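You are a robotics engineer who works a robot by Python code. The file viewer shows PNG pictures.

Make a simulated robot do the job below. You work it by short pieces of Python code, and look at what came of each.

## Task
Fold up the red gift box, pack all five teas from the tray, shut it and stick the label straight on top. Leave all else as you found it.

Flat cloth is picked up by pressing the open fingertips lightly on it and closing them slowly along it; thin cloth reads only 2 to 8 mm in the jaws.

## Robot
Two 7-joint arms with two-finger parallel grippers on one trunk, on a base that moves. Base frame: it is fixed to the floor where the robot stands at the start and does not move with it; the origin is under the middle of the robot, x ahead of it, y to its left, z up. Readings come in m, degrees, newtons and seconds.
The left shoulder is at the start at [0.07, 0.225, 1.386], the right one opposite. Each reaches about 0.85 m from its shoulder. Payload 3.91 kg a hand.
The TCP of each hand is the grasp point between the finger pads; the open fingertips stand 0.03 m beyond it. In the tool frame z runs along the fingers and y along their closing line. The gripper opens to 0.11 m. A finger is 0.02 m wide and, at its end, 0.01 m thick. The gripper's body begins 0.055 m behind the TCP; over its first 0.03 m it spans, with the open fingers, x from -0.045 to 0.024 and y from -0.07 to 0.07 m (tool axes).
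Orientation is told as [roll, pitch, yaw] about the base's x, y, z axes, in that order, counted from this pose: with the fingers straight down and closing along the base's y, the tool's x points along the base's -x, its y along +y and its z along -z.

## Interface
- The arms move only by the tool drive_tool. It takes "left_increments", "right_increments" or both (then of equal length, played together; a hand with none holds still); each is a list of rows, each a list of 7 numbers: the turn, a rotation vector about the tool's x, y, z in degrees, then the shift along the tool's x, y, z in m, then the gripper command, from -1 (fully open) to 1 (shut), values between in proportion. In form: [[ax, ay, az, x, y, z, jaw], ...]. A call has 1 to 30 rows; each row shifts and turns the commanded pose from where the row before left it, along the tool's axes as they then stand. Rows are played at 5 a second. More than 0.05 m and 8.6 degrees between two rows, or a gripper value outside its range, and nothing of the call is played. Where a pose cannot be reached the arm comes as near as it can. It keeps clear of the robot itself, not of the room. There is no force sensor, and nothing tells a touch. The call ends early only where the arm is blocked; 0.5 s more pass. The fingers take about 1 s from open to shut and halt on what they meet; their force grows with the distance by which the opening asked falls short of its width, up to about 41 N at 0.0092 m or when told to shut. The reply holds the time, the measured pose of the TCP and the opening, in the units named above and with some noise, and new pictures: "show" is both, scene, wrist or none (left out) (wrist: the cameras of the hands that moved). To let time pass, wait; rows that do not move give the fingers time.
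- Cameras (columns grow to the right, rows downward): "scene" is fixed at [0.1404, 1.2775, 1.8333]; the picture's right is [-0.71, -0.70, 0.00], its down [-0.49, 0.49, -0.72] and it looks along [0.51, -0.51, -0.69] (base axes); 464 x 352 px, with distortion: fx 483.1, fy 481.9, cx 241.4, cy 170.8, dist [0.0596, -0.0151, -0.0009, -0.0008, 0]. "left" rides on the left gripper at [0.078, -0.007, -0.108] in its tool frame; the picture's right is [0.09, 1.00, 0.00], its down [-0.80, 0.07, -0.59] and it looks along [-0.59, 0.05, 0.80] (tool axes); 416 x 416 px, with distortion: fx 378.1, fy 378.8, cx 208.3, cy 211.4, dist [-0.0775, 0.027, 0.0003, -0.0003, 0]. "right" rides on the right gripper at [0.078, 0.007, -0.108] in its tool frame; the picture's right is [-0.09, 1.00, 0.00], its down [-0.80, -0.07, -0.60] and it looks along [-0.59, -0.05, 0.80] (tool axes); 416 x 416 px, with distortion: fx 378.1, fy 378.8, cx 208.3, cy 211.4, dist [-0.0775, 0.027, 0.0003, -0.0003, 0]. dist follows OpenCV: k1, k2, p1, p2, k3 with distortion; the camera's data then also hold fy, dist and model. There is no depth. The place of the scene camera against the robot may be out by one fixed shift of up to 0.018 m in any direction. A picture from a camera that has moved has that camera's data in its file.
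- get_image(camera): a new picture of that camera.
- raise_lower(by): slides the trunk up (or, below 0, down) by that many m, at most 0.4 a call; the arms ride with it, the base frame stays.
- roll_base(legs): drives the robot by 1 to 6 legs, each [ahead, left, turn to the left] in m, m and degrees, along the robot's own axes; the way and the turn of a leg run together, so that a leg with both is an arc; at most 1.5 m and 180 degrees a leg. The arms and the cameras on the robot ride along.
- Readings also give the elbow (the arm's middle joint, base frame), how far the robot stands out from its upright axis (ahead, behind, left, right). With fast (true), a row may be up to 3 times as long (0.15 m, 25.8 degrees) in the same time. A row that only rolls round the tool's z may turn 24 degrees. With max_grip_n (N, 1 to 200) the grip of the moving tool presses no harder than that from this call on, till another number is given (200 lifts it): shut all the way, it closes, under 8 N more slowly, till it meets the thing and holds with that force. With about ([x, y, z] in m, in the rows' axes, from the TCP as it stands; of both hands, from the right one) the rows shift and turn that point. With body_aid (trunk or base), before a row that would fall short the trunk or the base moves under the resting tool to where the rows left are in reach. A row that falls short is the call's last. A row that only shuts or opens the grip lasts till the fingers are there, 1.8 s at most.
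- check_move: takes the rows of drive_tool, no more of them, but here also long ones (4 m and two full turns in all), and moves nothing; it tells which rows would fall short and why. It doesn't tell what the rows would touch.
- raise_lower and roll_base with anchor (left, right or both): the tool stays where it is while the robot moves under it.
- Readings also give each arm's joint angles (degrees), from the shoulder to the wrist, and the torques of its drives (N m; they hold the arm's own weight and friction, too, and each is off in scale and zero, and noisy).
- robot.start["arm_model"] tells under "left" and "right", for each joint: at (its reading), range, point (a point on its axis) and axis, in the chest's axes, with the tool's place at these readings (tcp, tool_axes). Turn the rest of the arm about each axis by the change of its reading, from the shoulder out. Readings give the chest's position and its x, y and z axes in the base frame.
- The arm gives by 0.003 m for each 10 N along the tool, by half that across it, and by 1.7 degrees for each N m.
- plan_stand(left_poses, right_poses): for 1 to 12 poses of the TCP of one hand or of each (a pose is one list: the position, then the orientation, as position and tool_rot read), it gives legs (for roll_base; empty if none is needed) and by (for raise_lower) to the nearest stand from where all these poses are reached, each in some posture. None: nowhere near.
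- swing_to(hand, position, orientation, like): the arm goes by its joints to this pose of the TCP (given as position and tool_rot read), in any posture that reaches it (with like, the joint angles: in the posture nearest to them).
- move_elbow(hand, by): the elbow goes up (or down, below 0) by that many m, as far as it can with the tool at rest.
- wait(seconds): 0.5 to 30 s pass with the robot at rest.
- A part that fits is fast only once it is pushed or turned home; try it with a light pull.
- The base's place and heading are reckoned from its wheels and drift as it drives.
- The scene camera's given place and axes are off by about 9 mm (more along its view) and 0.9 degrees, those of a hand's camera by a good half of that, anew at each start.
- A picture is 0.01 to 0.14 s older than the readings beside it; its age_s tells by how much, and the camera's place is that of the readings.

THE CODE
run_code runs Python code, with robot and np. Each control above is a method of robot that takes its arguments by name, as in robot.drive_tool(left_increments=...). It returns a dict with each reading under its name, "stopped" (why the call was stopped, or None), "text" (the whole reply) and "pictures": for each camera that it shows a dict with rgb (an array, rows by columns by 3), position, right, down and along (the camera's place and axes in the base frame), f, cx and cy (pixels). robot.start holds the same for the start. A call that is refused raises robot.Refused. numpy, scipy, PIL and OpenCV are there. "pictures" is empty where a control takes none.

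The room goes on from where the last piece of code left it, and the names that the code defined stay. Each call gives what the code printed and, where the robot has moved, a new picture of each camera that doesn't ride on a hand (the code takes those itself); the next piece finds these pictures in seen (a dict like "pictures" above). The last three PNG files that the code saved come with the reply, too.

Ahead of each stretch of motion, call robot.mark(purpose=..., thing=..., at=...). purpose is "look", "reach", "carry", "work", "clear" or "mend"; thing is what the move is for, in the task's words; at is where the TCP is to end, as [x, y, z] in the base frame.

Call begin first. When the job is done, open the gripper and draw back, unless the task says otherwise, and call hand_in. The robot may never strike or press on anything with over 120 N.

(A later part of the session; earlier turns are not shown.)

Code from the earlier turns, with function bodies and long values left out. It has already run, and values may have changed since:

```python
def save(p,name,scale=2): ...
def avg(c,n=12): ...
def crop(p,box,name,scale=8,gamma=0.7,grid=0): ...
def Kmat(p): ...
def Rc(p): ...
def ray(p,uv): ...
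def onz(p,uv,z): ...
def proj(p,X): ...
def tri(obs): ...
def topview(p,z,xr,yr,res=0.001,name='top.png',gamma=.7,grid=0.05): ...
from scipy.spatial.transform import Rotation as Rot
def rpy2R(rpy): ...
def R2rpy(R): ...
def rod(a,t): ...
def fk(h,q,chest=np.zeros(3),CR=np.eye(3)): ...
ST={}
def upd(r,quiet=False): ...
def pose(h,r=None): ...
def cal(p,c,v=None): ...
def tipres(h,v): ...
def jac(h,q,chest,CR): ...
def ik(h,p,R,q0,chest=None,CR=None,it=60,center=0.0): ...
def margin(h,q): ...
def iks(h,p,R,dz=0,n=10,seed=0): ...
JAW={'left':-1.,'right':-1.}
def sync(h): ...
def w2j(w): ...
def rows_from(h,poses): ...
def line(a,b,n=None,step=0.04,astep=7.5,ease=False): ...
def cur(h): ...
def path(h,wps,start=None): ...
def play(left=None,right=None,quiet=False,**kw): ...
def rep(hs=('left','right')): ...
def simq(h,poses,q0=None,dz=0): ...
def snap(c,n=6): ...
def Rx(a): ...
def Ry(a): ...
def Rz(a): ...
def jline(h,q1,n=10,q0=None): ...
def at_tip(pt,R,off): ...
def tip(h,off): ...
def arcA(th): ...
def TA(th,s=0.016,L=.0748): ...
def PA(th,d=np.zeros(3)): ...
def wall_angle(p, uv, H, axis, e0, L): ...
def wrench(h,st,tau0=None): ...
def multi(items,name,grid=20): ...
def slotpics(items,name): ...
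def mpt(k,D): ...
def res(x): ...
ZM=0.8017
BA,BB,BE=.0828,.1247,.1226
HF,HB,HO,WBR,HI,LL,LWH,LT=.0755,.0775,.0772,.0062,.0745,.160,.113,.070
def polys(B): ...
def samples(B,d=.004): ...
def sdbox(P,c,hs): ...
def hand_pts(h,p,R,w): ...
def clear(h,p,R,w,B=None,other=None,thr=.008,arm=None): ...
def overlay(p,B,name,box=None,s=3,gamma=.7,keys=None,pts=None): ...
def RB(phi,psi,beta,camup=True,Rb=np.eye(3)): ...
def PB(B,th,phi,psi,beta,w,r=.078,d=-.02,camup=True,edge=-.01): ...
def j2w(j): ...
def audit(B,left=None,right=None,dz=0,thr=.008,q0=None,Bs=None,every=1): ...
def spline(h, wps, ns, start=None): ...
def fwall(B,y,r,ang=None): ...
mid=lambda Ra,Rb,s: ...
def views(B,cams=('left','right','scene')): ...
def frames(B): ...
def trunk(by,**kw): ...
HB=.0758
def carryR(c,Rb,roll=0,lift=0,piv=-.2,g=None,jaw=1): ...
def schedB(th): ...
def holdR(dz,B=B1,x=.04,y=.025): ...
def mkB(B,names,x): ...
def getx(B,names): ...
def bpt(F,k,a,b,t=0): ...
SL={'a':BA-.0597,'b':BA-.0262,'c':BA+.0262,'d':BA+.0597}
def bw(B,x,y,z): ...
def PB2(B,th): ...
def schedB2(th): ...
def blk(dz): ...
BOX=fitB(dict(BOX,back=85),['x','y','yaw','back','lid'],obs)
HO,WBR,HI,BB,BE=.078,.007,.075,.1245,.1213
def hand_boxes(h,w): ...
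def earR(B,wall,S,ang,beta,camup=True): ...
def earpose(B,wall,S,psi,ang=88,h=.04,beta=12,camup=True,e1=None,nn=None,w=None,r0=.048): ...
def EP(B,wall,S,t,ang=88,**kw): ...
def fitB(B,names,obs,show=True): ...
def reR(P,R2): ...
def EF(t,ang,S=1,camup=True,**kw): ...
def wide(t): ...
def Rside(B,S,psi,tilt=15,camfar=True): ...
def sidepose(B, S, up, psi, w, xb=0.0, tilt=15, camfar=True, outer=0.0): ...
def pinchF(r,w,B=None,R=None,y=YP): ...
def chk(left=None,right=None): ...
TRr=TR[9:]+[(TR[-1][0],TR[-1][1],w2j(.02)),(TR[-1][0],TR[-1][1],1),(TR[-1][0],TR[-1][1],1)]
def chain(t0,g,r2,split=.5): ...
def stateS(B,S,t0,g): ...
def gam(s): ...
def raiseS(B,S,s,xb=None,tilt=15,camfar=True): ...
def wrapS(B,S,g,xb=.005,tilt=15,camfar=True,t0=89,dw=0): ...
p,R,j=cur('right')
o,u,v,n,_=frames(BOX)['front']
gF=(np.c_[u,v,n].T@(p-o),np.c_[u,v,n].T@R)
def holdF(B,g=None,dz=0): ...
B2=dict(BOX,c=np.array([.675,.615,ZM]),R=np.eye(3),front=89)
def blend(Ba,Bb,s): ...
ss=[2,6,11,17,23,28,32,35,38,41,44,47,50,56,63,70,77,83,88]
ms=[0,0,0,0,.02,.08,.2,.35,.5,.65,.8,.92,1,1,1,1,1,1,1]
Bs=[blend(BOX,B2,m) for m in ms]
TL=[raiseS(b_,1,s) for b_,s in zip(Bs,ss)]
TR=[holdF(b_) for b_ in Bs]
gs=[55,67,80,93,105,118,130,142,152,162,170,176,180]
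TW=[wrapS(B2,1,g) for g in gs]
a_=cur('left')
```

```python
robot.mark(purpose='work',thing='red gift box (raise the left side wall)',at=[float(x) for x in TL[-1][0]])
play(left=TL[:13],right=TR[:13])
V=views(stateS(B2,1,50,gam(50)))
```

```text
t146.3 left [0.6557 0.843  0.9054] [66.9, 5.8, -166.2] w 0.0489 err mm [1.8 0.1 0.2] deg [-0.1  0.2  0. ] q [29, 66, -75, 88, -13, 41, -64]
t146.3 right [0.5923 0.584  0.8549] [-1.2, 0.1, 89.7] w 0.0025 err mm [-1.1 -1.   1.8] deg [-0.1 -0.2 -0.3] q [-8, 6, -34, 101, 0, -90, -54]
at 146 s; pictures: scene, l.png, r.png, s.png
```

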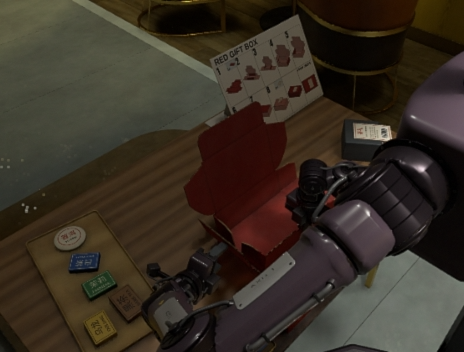

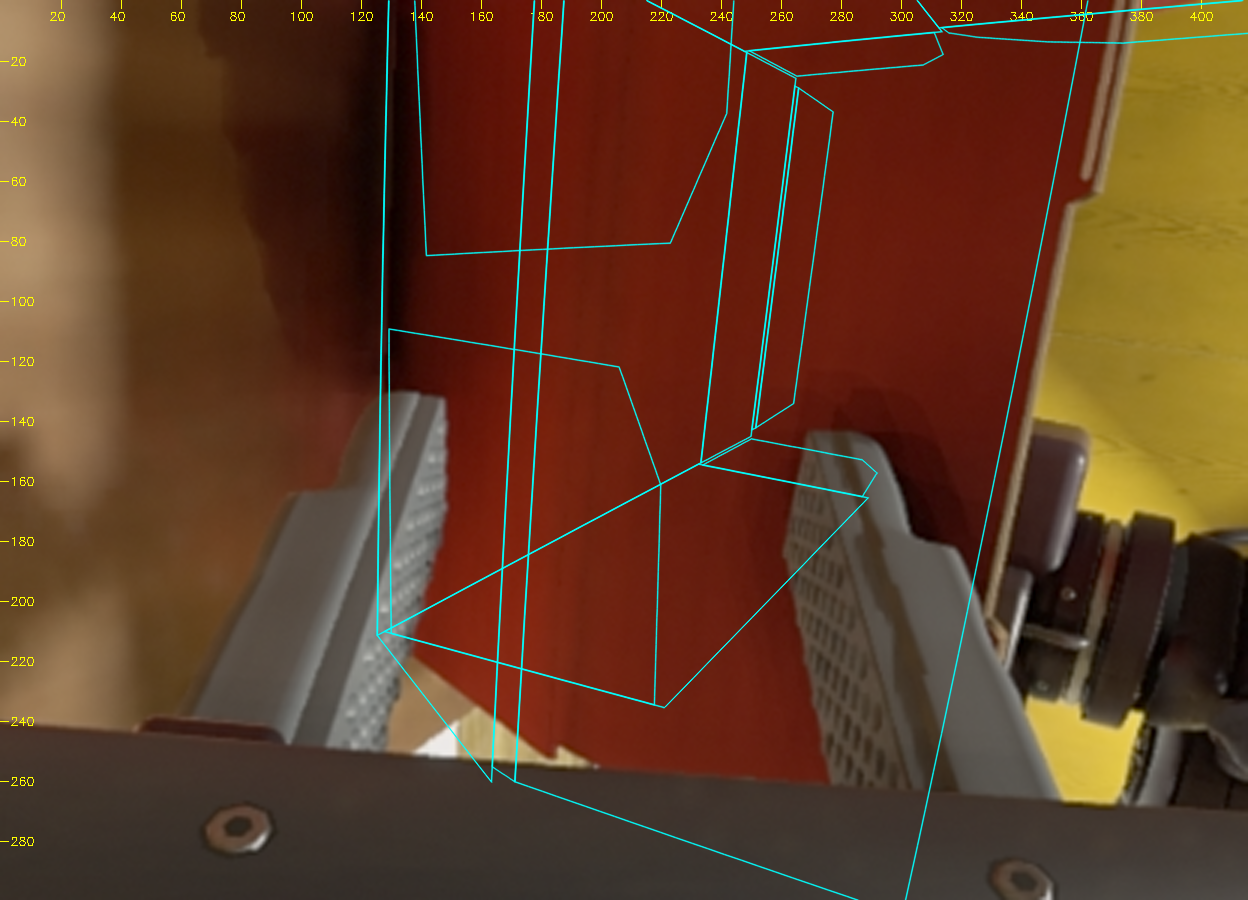

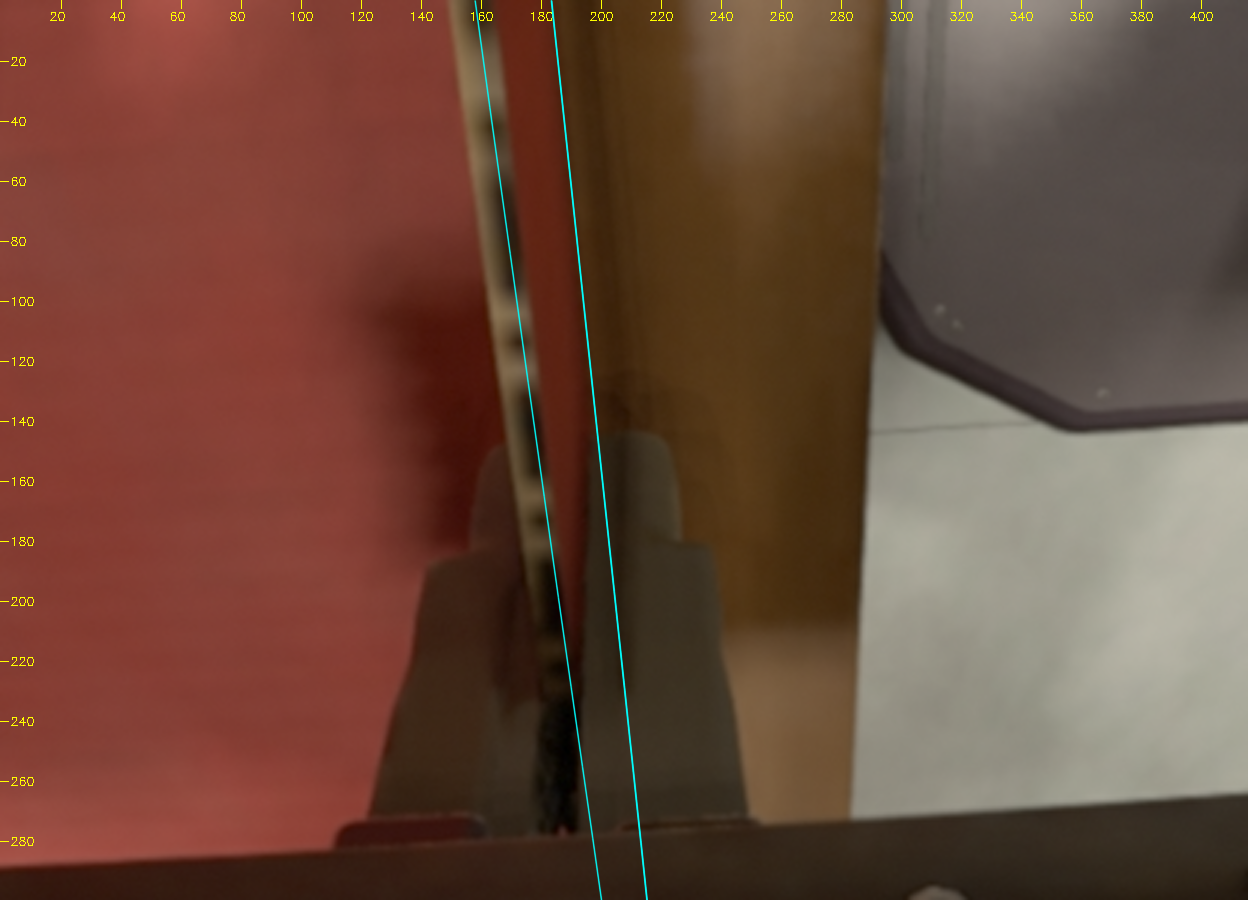

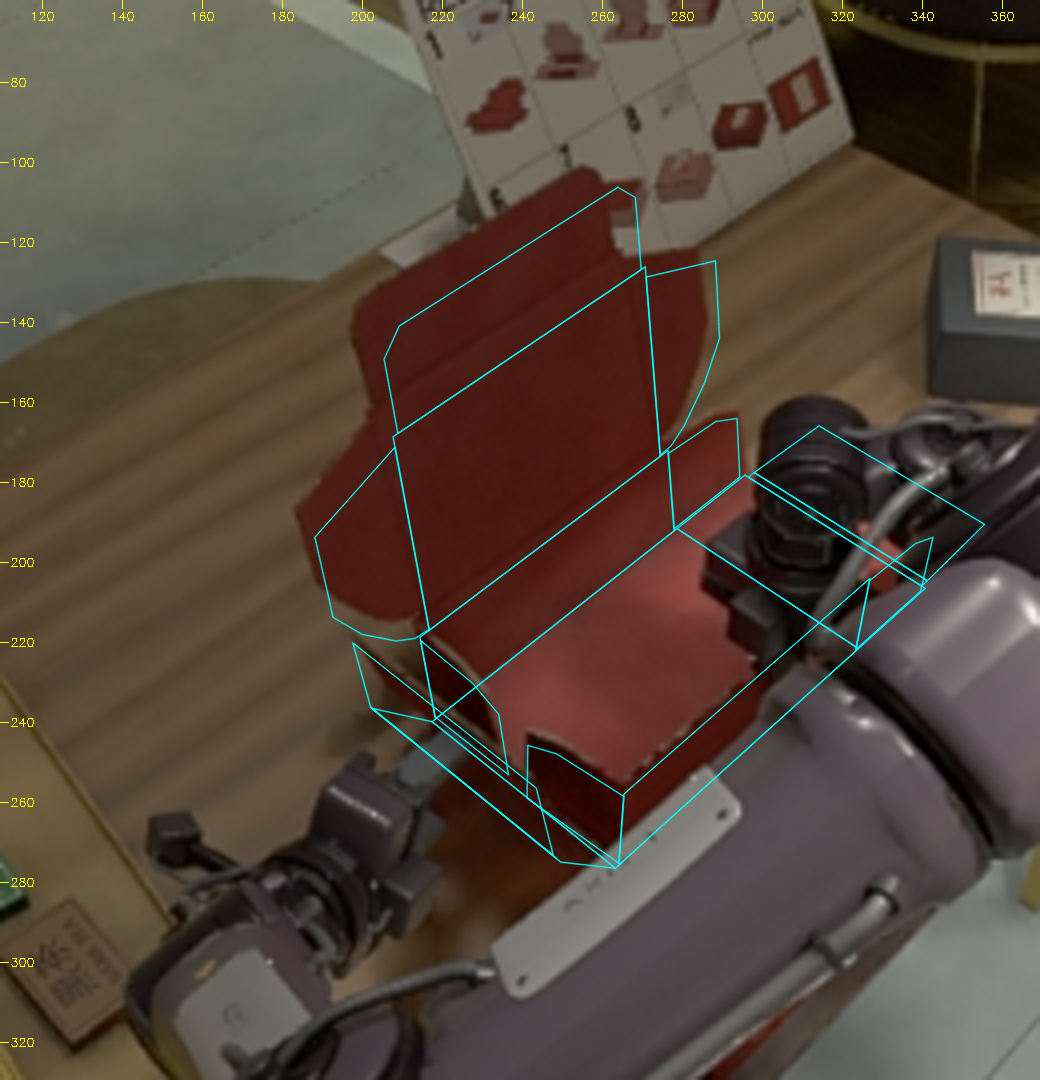

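```python
a,S=V['left'],V['scene']
crop(S,(170,90,320,290),'s.png',7,gamma=.6,grid=10)
obs=[(S,('flapL',.069,.128),(183.3,187.3)),(S,('flapR',.069,.128),(283.7,121)),(S,('lid',LL,LWH),(202.5,161)),(S,('lid',LL,-LWH),(264,122.5)),(S,('beR',.0752,.058),(294,162.3)),(S,('feL',.0752,.058),(241.7,243)),(S,('front',HF,BE),(265,255.5)),(S,('back',HB,BE),(213.5,215)),
(a,('outL',HO,-BA,-.0012),(184.5,252.5)),(a,('outL',(0,-BA),(HO,-BA)),(137,218.5)),(a,('inL',(HI,-.07),(HI,.07)),(345,135)),(a,('inL',HI,.026),(358,67)),(a,('outL',(HO,-.07),(HO,.07)),(198,40))]
Bf=fitB(stateS(dict(B2,back=79),1,60,6),['x','y','z','yaw','roll','pitch','back','outL','inL'],obs)
print(polys(Bf)['floor'].round(4))
```

```text
{'x': 673.8, 'y': 609.5, 'z': 802.3, 'yaw': -0.7, 'roll': 0.4, 'pitch': 0.9, 'back': 75.0, 'outL': 56.3, 'inL': 11.8} res [-0.2, 0.1, -0.3, 0.7, -1.0, 1.5, 0.6, -0.2, -0.1, 0.8, 0.9, 0.7, 1.4, 0.1, 0.1, 0.6, -1.1, 0.6, 3.4, -0.1, -0.0, -0.3, -0.9]
[[0.5896 0.486  0.8028]
 [0.7551 0.4841 0.8001]
 [0.758  0.733  0.8019]
 [0.5924 0.7349 0.8046]]
at 146 s; pictures: s.png
```

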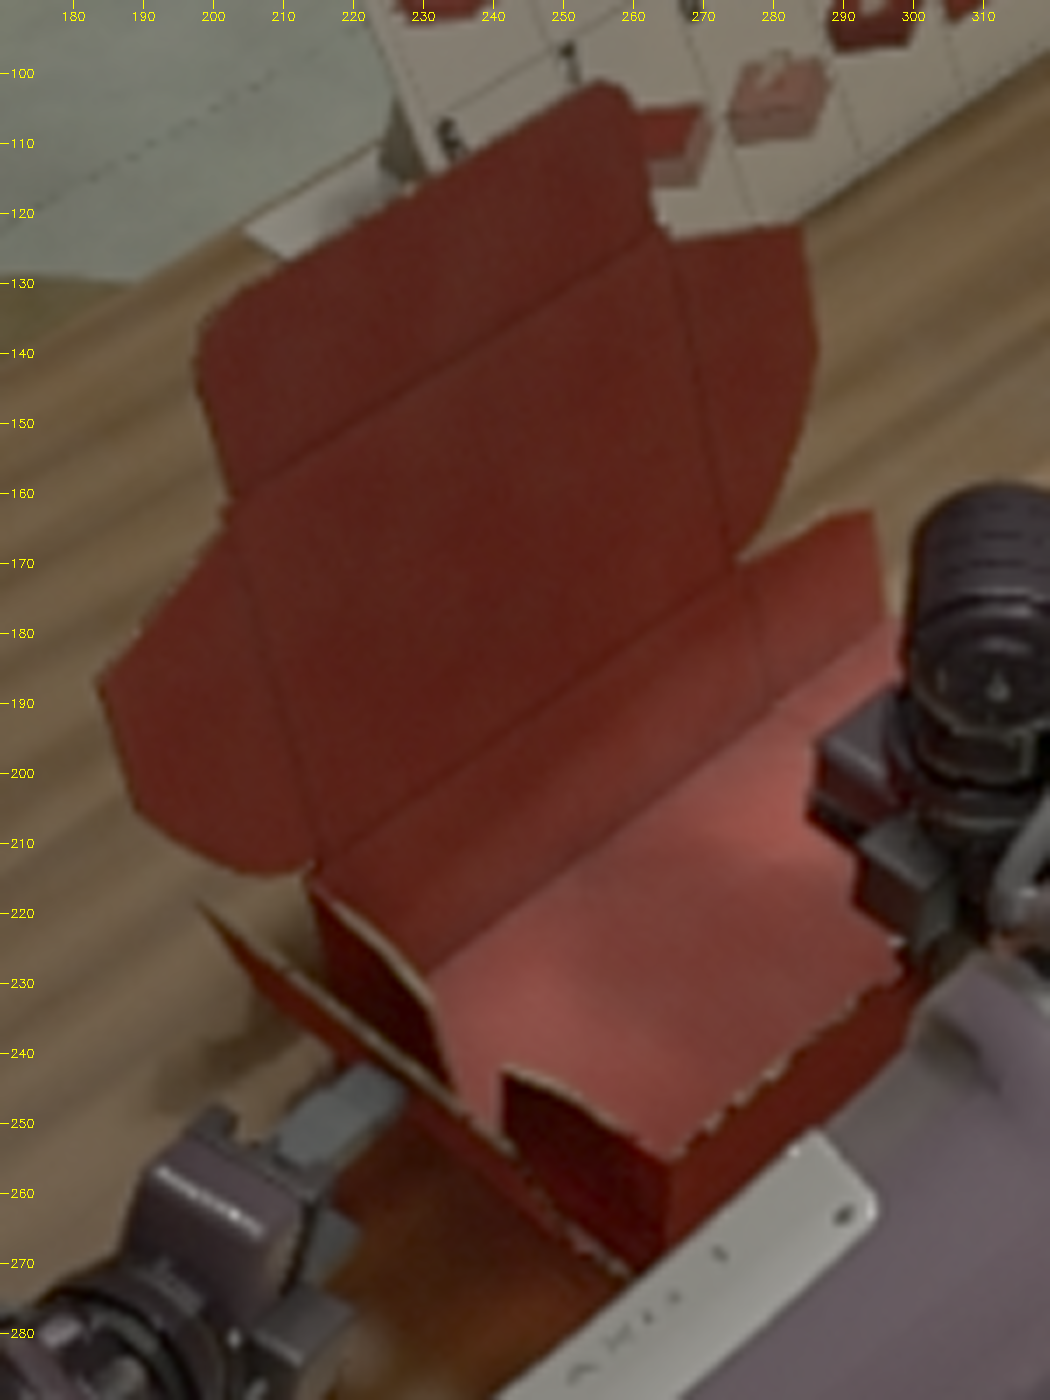

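```python
B2.update(c=np.array([.674,.611,ZM+.0005]),R=Rz(-.4),back=77,lid=0)
p,R,j=cur('right')
TL=[raiseS(B2,1,s) for s in(56,63,70,77,83,88)]+[wrapS(B2,1,g) for g in(55,67,80)]
robot.mark(purpose='work',thing='red gift box (fold the left inner wall over the ears)',at=[float(x) for x in wrapS(B2,1,180)[0]])
play(left=TL,right=[(p-[0,0,.002],R,1)]);print(ST['left_joint torques'])
V=views(stateS(dict(B2,feL=90,beL=90),1,89,80),('left','scene'))
```

```text
t148.8 left [0.6741 0.7341 0.8862] [49.4, 9.9, -169.0] w 0.0844 err mm [2.  3.6 1.5] deg [-0.3 -0.   0.1] q [36, 55, -78, 96, -22, 7, -64]
t148.8 right [0.5921 0.5833 0.852 ] [-1.2, 0.2, 89.5] w 0.0027 err mm [-1.3 -1.7  0.9] deg [-0.2 -0.2 -0.5] q [-8, 6, -34, 101, 0, -90, -54]
[10.1, 1.41, 5.82, 6.0, 0.53, 0.57, -0.18]
at 149 s; pictures: scene, l.png, s.png
```

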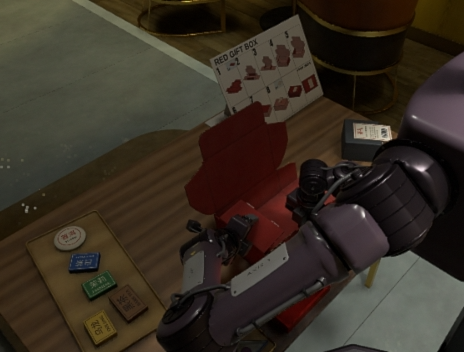

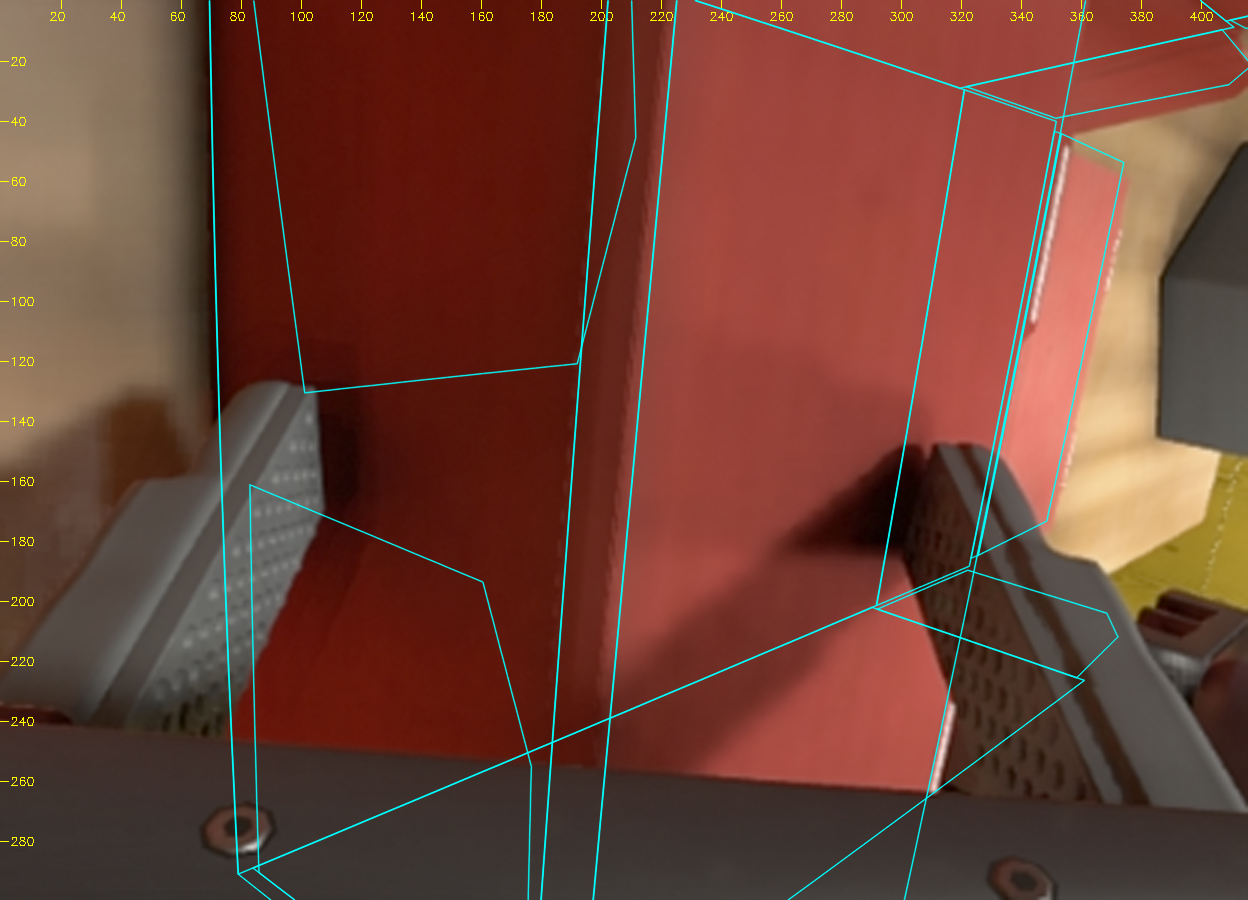

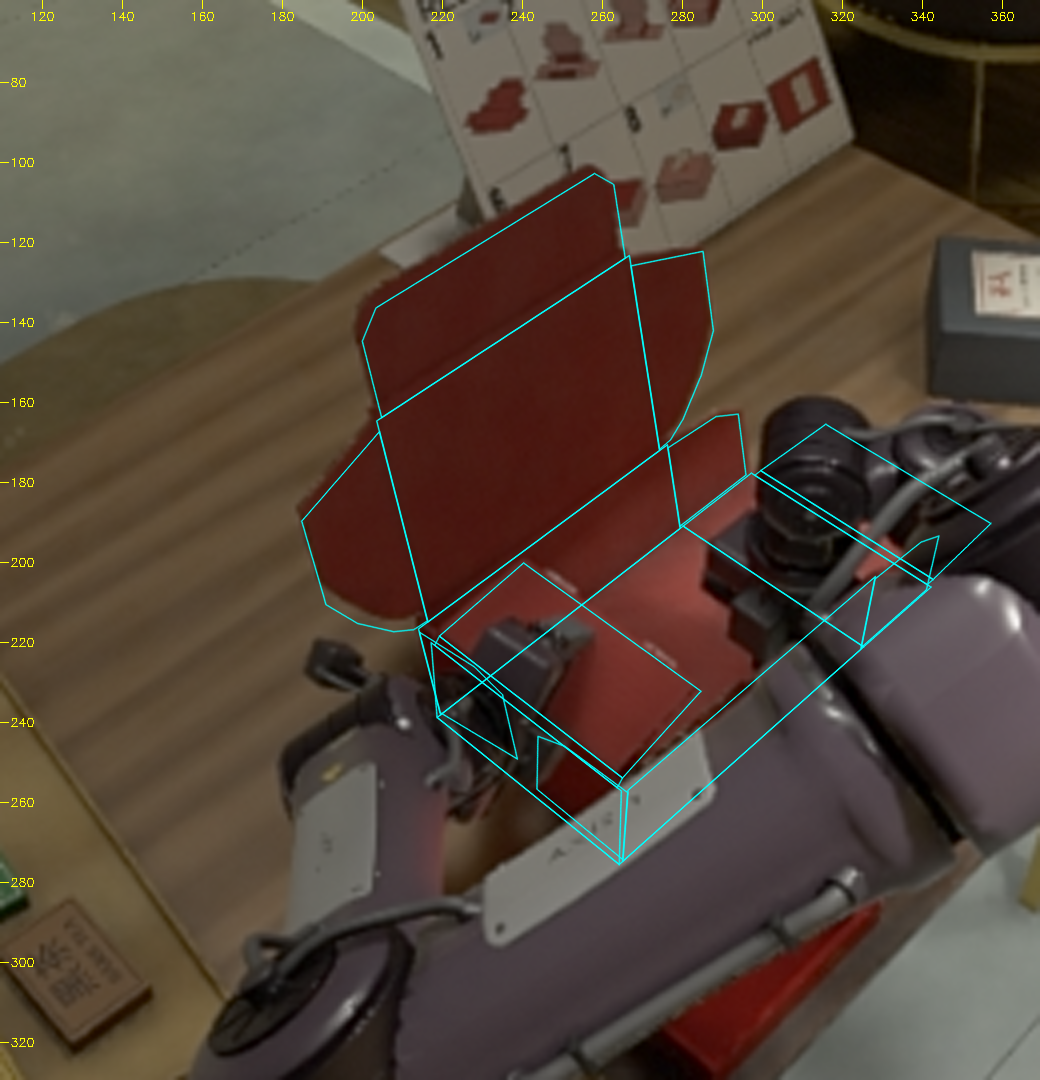

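```python
play(left=[wrapS(B2,1,g) for g in(93,105,118,130)]);print(ST['left_joint torques'],'w cmd',j2w(JAW['left']));rep(['right'])
V=views(stateS(dict(B2,feL=90,beL=90),1,89,130),('left','scene'))
```

```text
t150.1 left [0.673  0.7215 0.8907] [26.6, 14.8, -174.0] w 0.0647 err mm [ 1.  -2.  24.5] deg [-2.9 -1.3 -0.3] q [44, 50, -80, 103, -37, -22, -59]
[-1.55, 3.47, -7.51, -8.18, -2.88, -2.55, -0.04] w cmd 0.05392267791944825
t150.1 right [0.5905 0.5838 0.854 ] [-1.8, 0.1, 89.5] w 0.0027 err mm [-2.9 -1.2  2.9] deg [-0.1 -0.8 -0.5] q [-7, 6, -34, 100, 0, -90, -54]
at 151 s; pictures: scene, l.png, s.png
```

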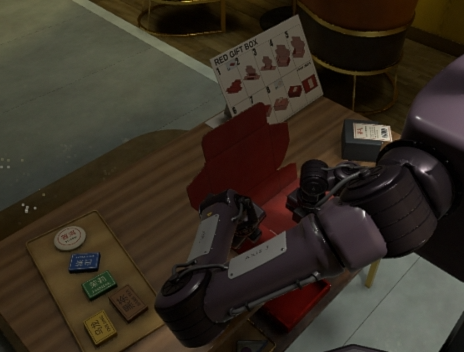

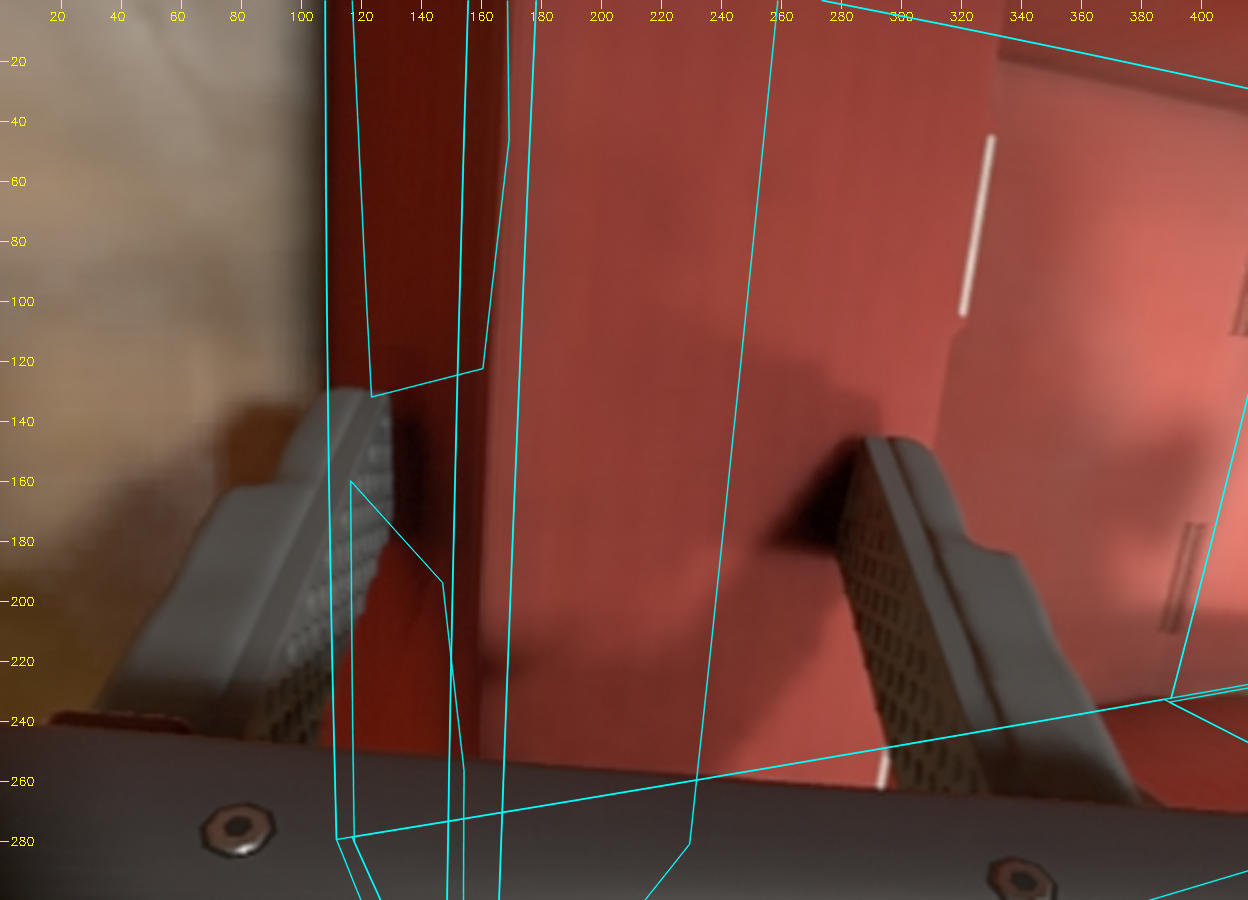

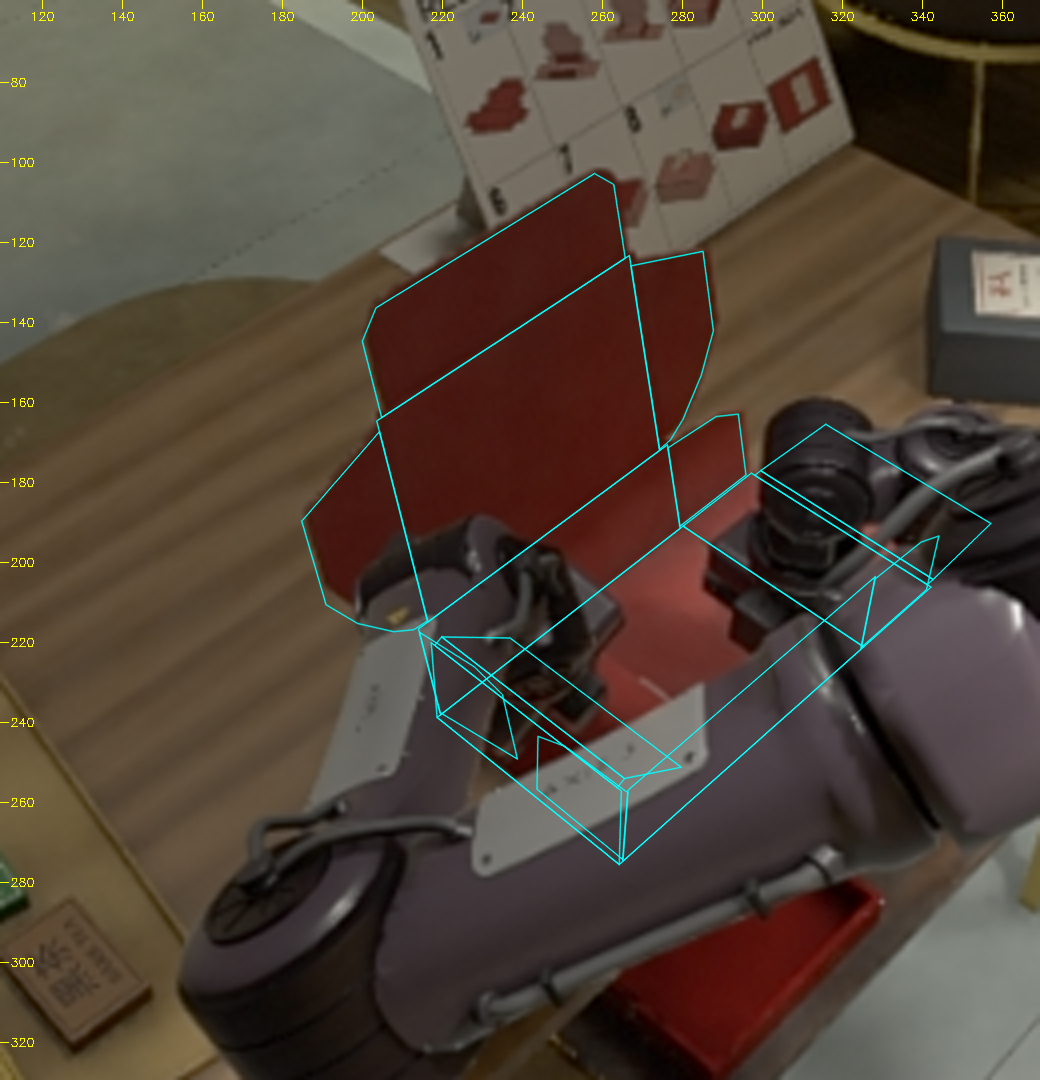

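```python
import inspect
gs=[118,105,93,80,67]
T=[wrapS(B2,1,g) for g in gs]
for g,t in zip(gs,T): print(g,t[0].round(4),np.round(R2rpy(t[1]),1),round(j2w(t[2]),4))
robot.mark(purpose='mend',thing='left inner wall of the gift box',at=T[-1][0].round(3).tolist())
play(left=T)
rep()
Bj=stateS(B2,1,89,67)
V=views(Bj)
```

```text
118 [0.672  0.7236 0.8707] [  29.6   13.1 -173.1] 0.0628
105 [0.672  0.7248 0.8757] [  36.2   12.2 -171.6] 0.0714
93 [0.672  0.727  0.8802] [  42.4   11.2 -170.3] 0.0784
80 [0.6721 0.7305 0.8847] [  49.1   10.  -169.1] 0.0848
67 [0.6721 0.7351 0.8885] [  55.8    8.6 -168. ] 0.0899
t153.3 left [0.6736 0.7372 0.8891] [55.3, 8.5, -167.9] w 0.0902 err mm [1.5 2.1 0.6] deg [0.4 0.2 0.2] q [33, 56, -76, 94, -20, 14, -64]
t153.3 left [0.6736 0.7372 0.8891] [55.3, 8.5, -167.9] w 0.0902 err mm [1.5 2.1 0.6] deg [0.4 0.2 0.2] q [33, 56, -76, 94, -20, 14, -64]
t153.3 right [0.5928 0.5839 0.8532] [-1.1, 0.2, 89.7] w 0.0025 err mm [-0.6 -1.1  2.1] deg [-0.2 -0.1 -0.3] q [-8, 6, -34, 101, 0, -90, -54]
at 153 s; pictures: scene, l.png, r.png, s.png
```

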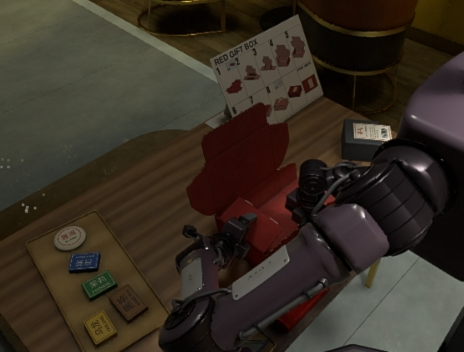

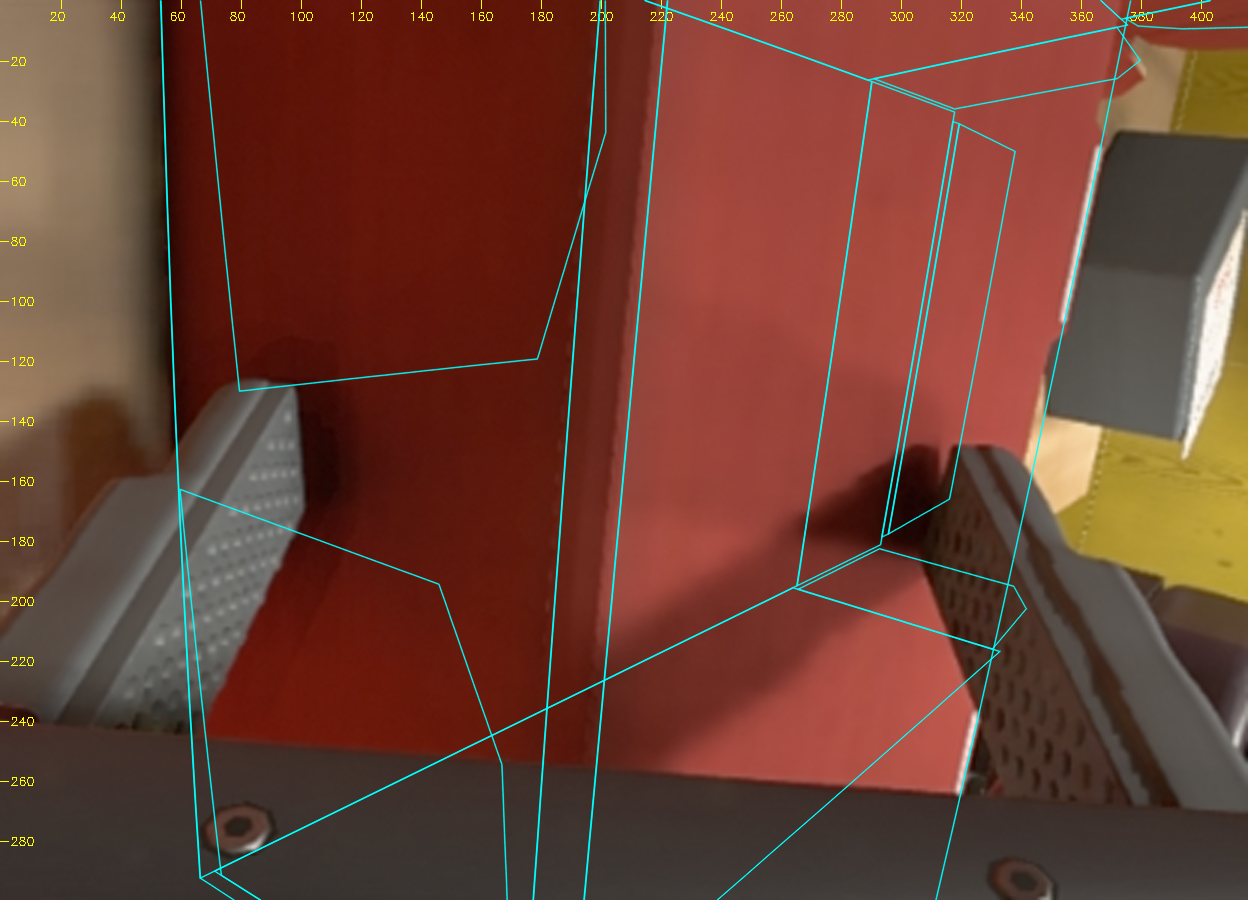

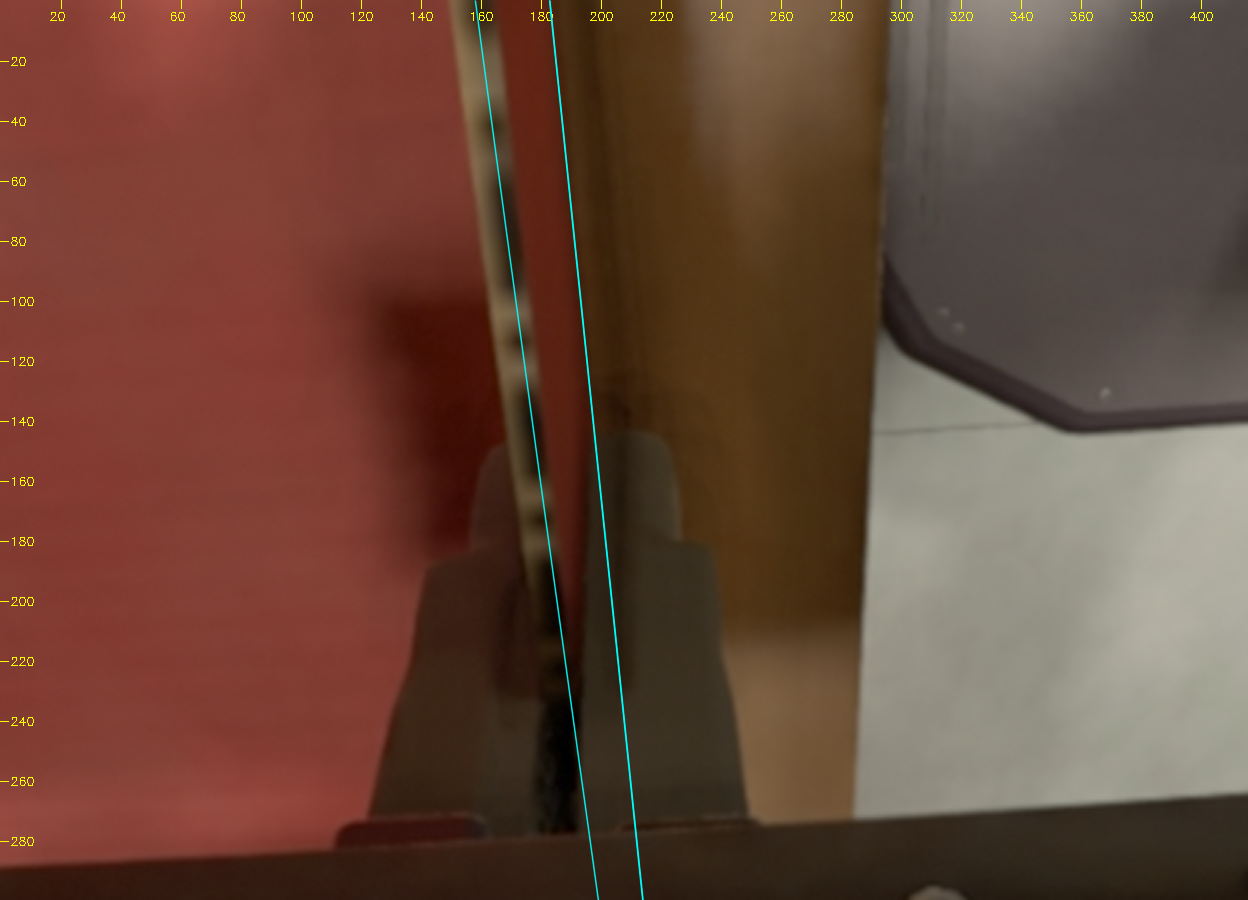

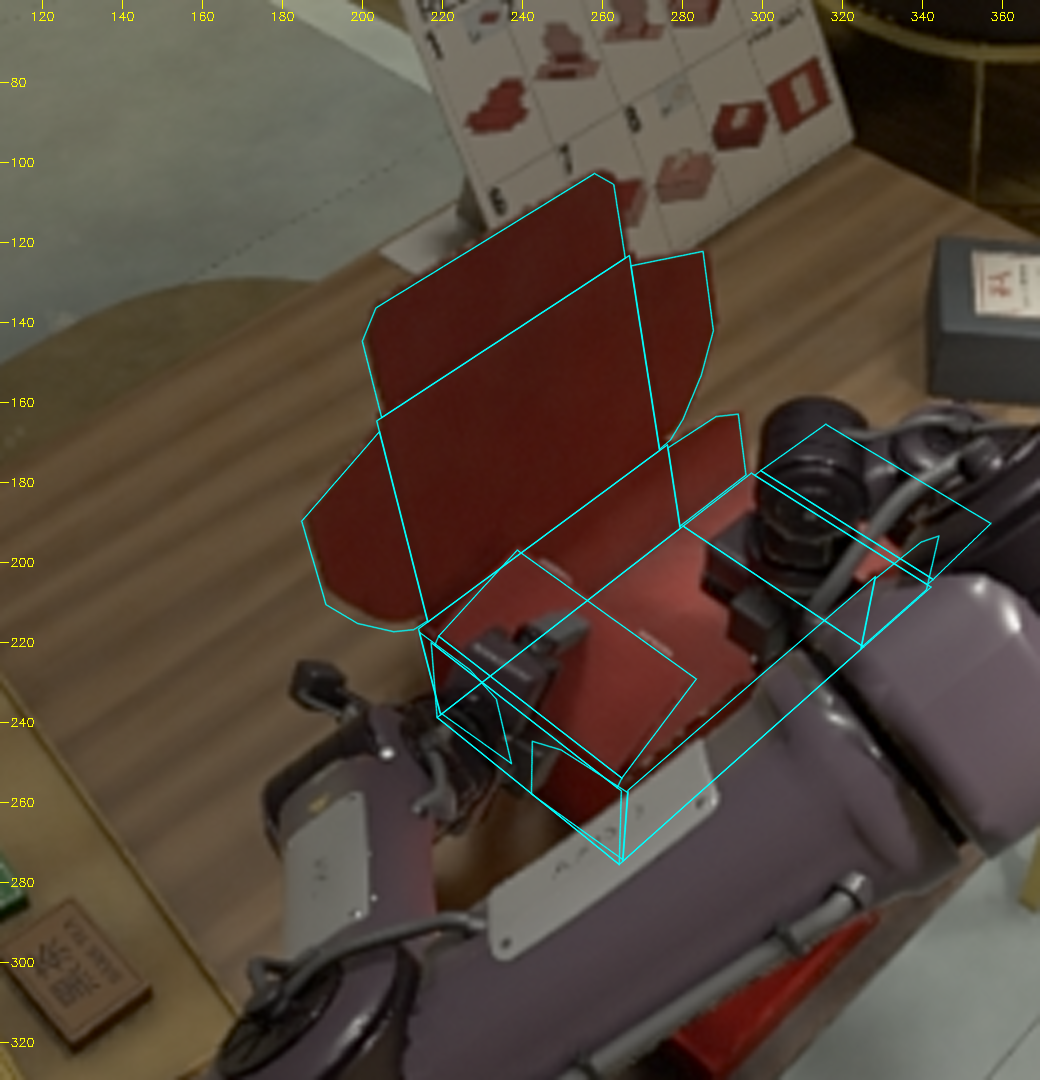

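```python
def rot_about(ps,pt,ax,deg):
    Q=Rot.from_rotvec(np.array(ax,float)/np.linalg.norm(ax)*np.radians(deg)).as_matrix()
    return (pt+Q@(ps[0]-pt),Q@ps[1],ps[2])
cr=bw(B2,-BA,0,0)+[.001,0,0]
r0=cur('right')
Rr=[rot_about(r0,cr,B2['R'][:,1],-a) for a in (2.5,5,5,5)]
print(r0[0].round(4),Rr[-1][0].round(4),R2rpy(Rr[-1][1]))
T=[wrapS(B2,1,g) for g in (74,86,98,110)]
robot.mark(purpose='work',thing='left inner wall of the gift box',at=T[-1][0].round(3).tolist())
play(left=T,right=Rr)
B2['front']=84
V=views(stateS(B2,1,89,110),('left','scene'))
```

```text
[0.5934 0.585  0.8511] [0.5891 0.585  0.851 ] [-5.99987877e+00  3.48620161e-02  8.99984779e+01]
t154.5 left [0.6743 0.726  0.8815] [34.2, 12.8, -171.7] w 0.0691 err mm [2.3 1.8 7.7] deg [-0.5 -0.3  0.3] q [41, 52, -80, 100, -30, -12, -62]
t154.5 right [0.588  0.5836 0.8519] [-6.2, 0.0, 89.4] w 0.0024 err mm [-1.1 -1.4  0.9] deg [ 0.  -0.2 -0.6] q [-8, 11, -39, 104, 2, -86, -50]
at 155 s; pictures: scene, l.png, s.png
```

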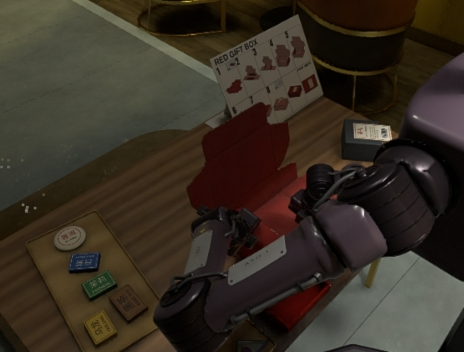

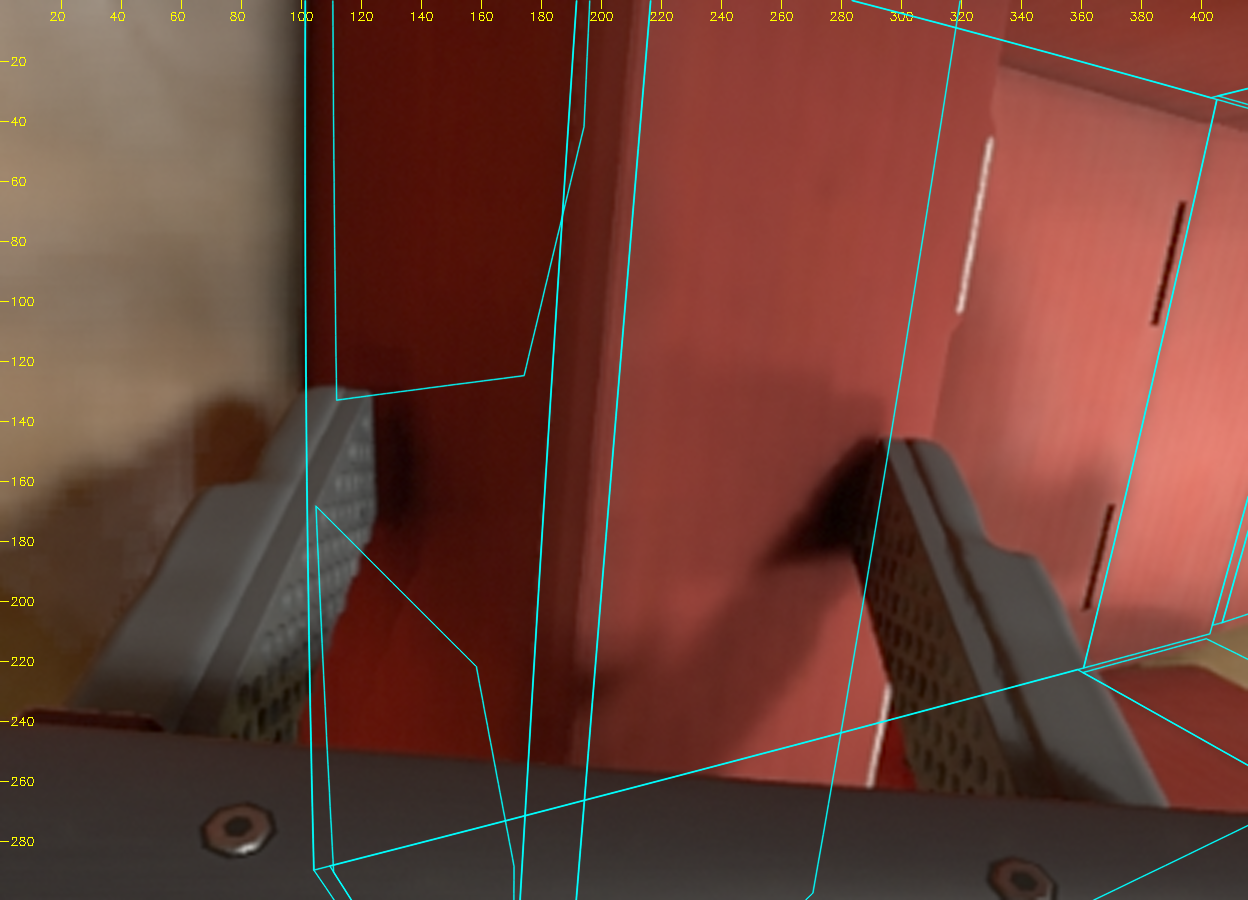

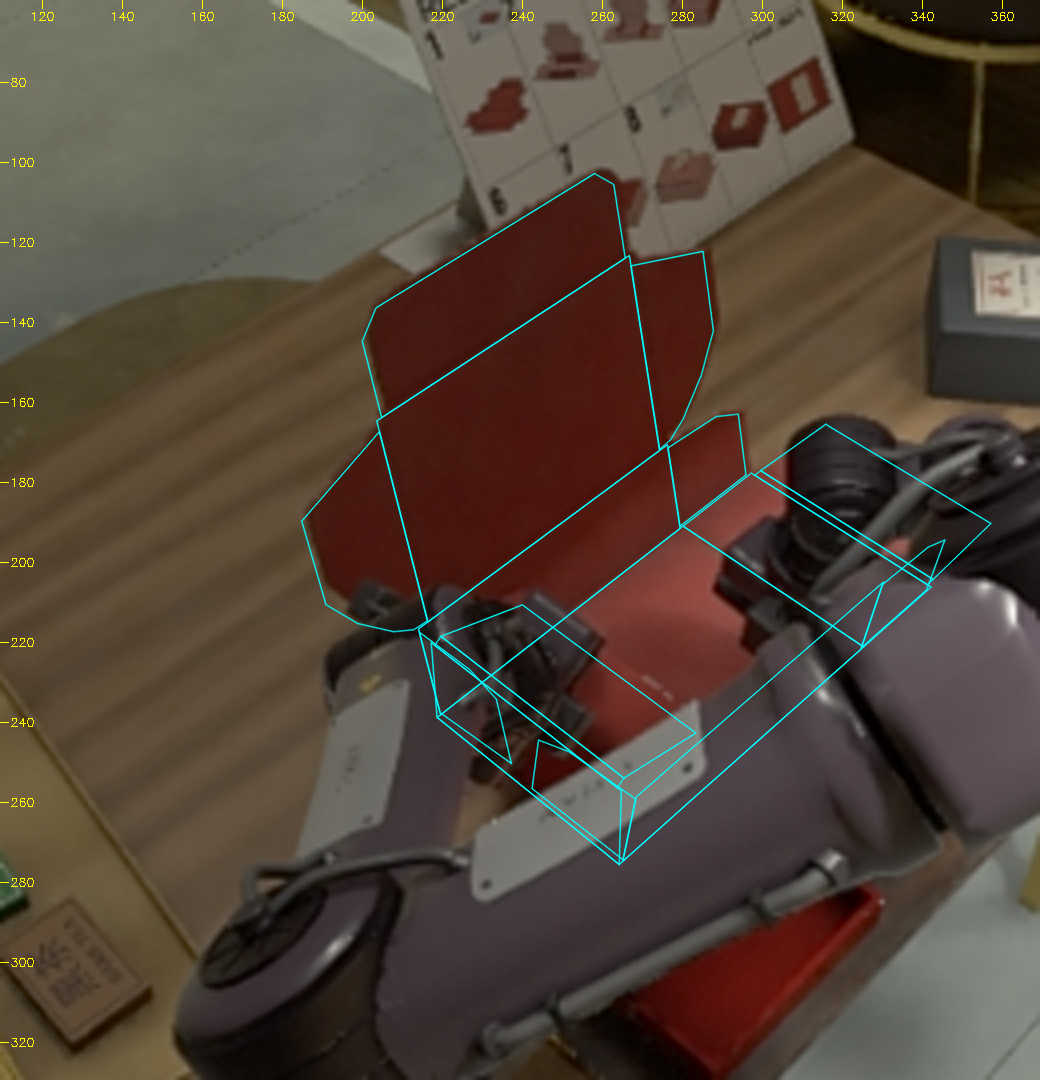

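```python
pl=V['left']
multi([(pl,(170,0,250,270),4,.6),(pl,(270,0,416,270),4,.7)],'z.png',grid=10)
print(SL)
```

```text
{'a': 0.023099999999999996, 'b': 0.0566, 'c': 0.109, 'd': 0.14250000000000002}
at 155 s; pictures: z.png
```

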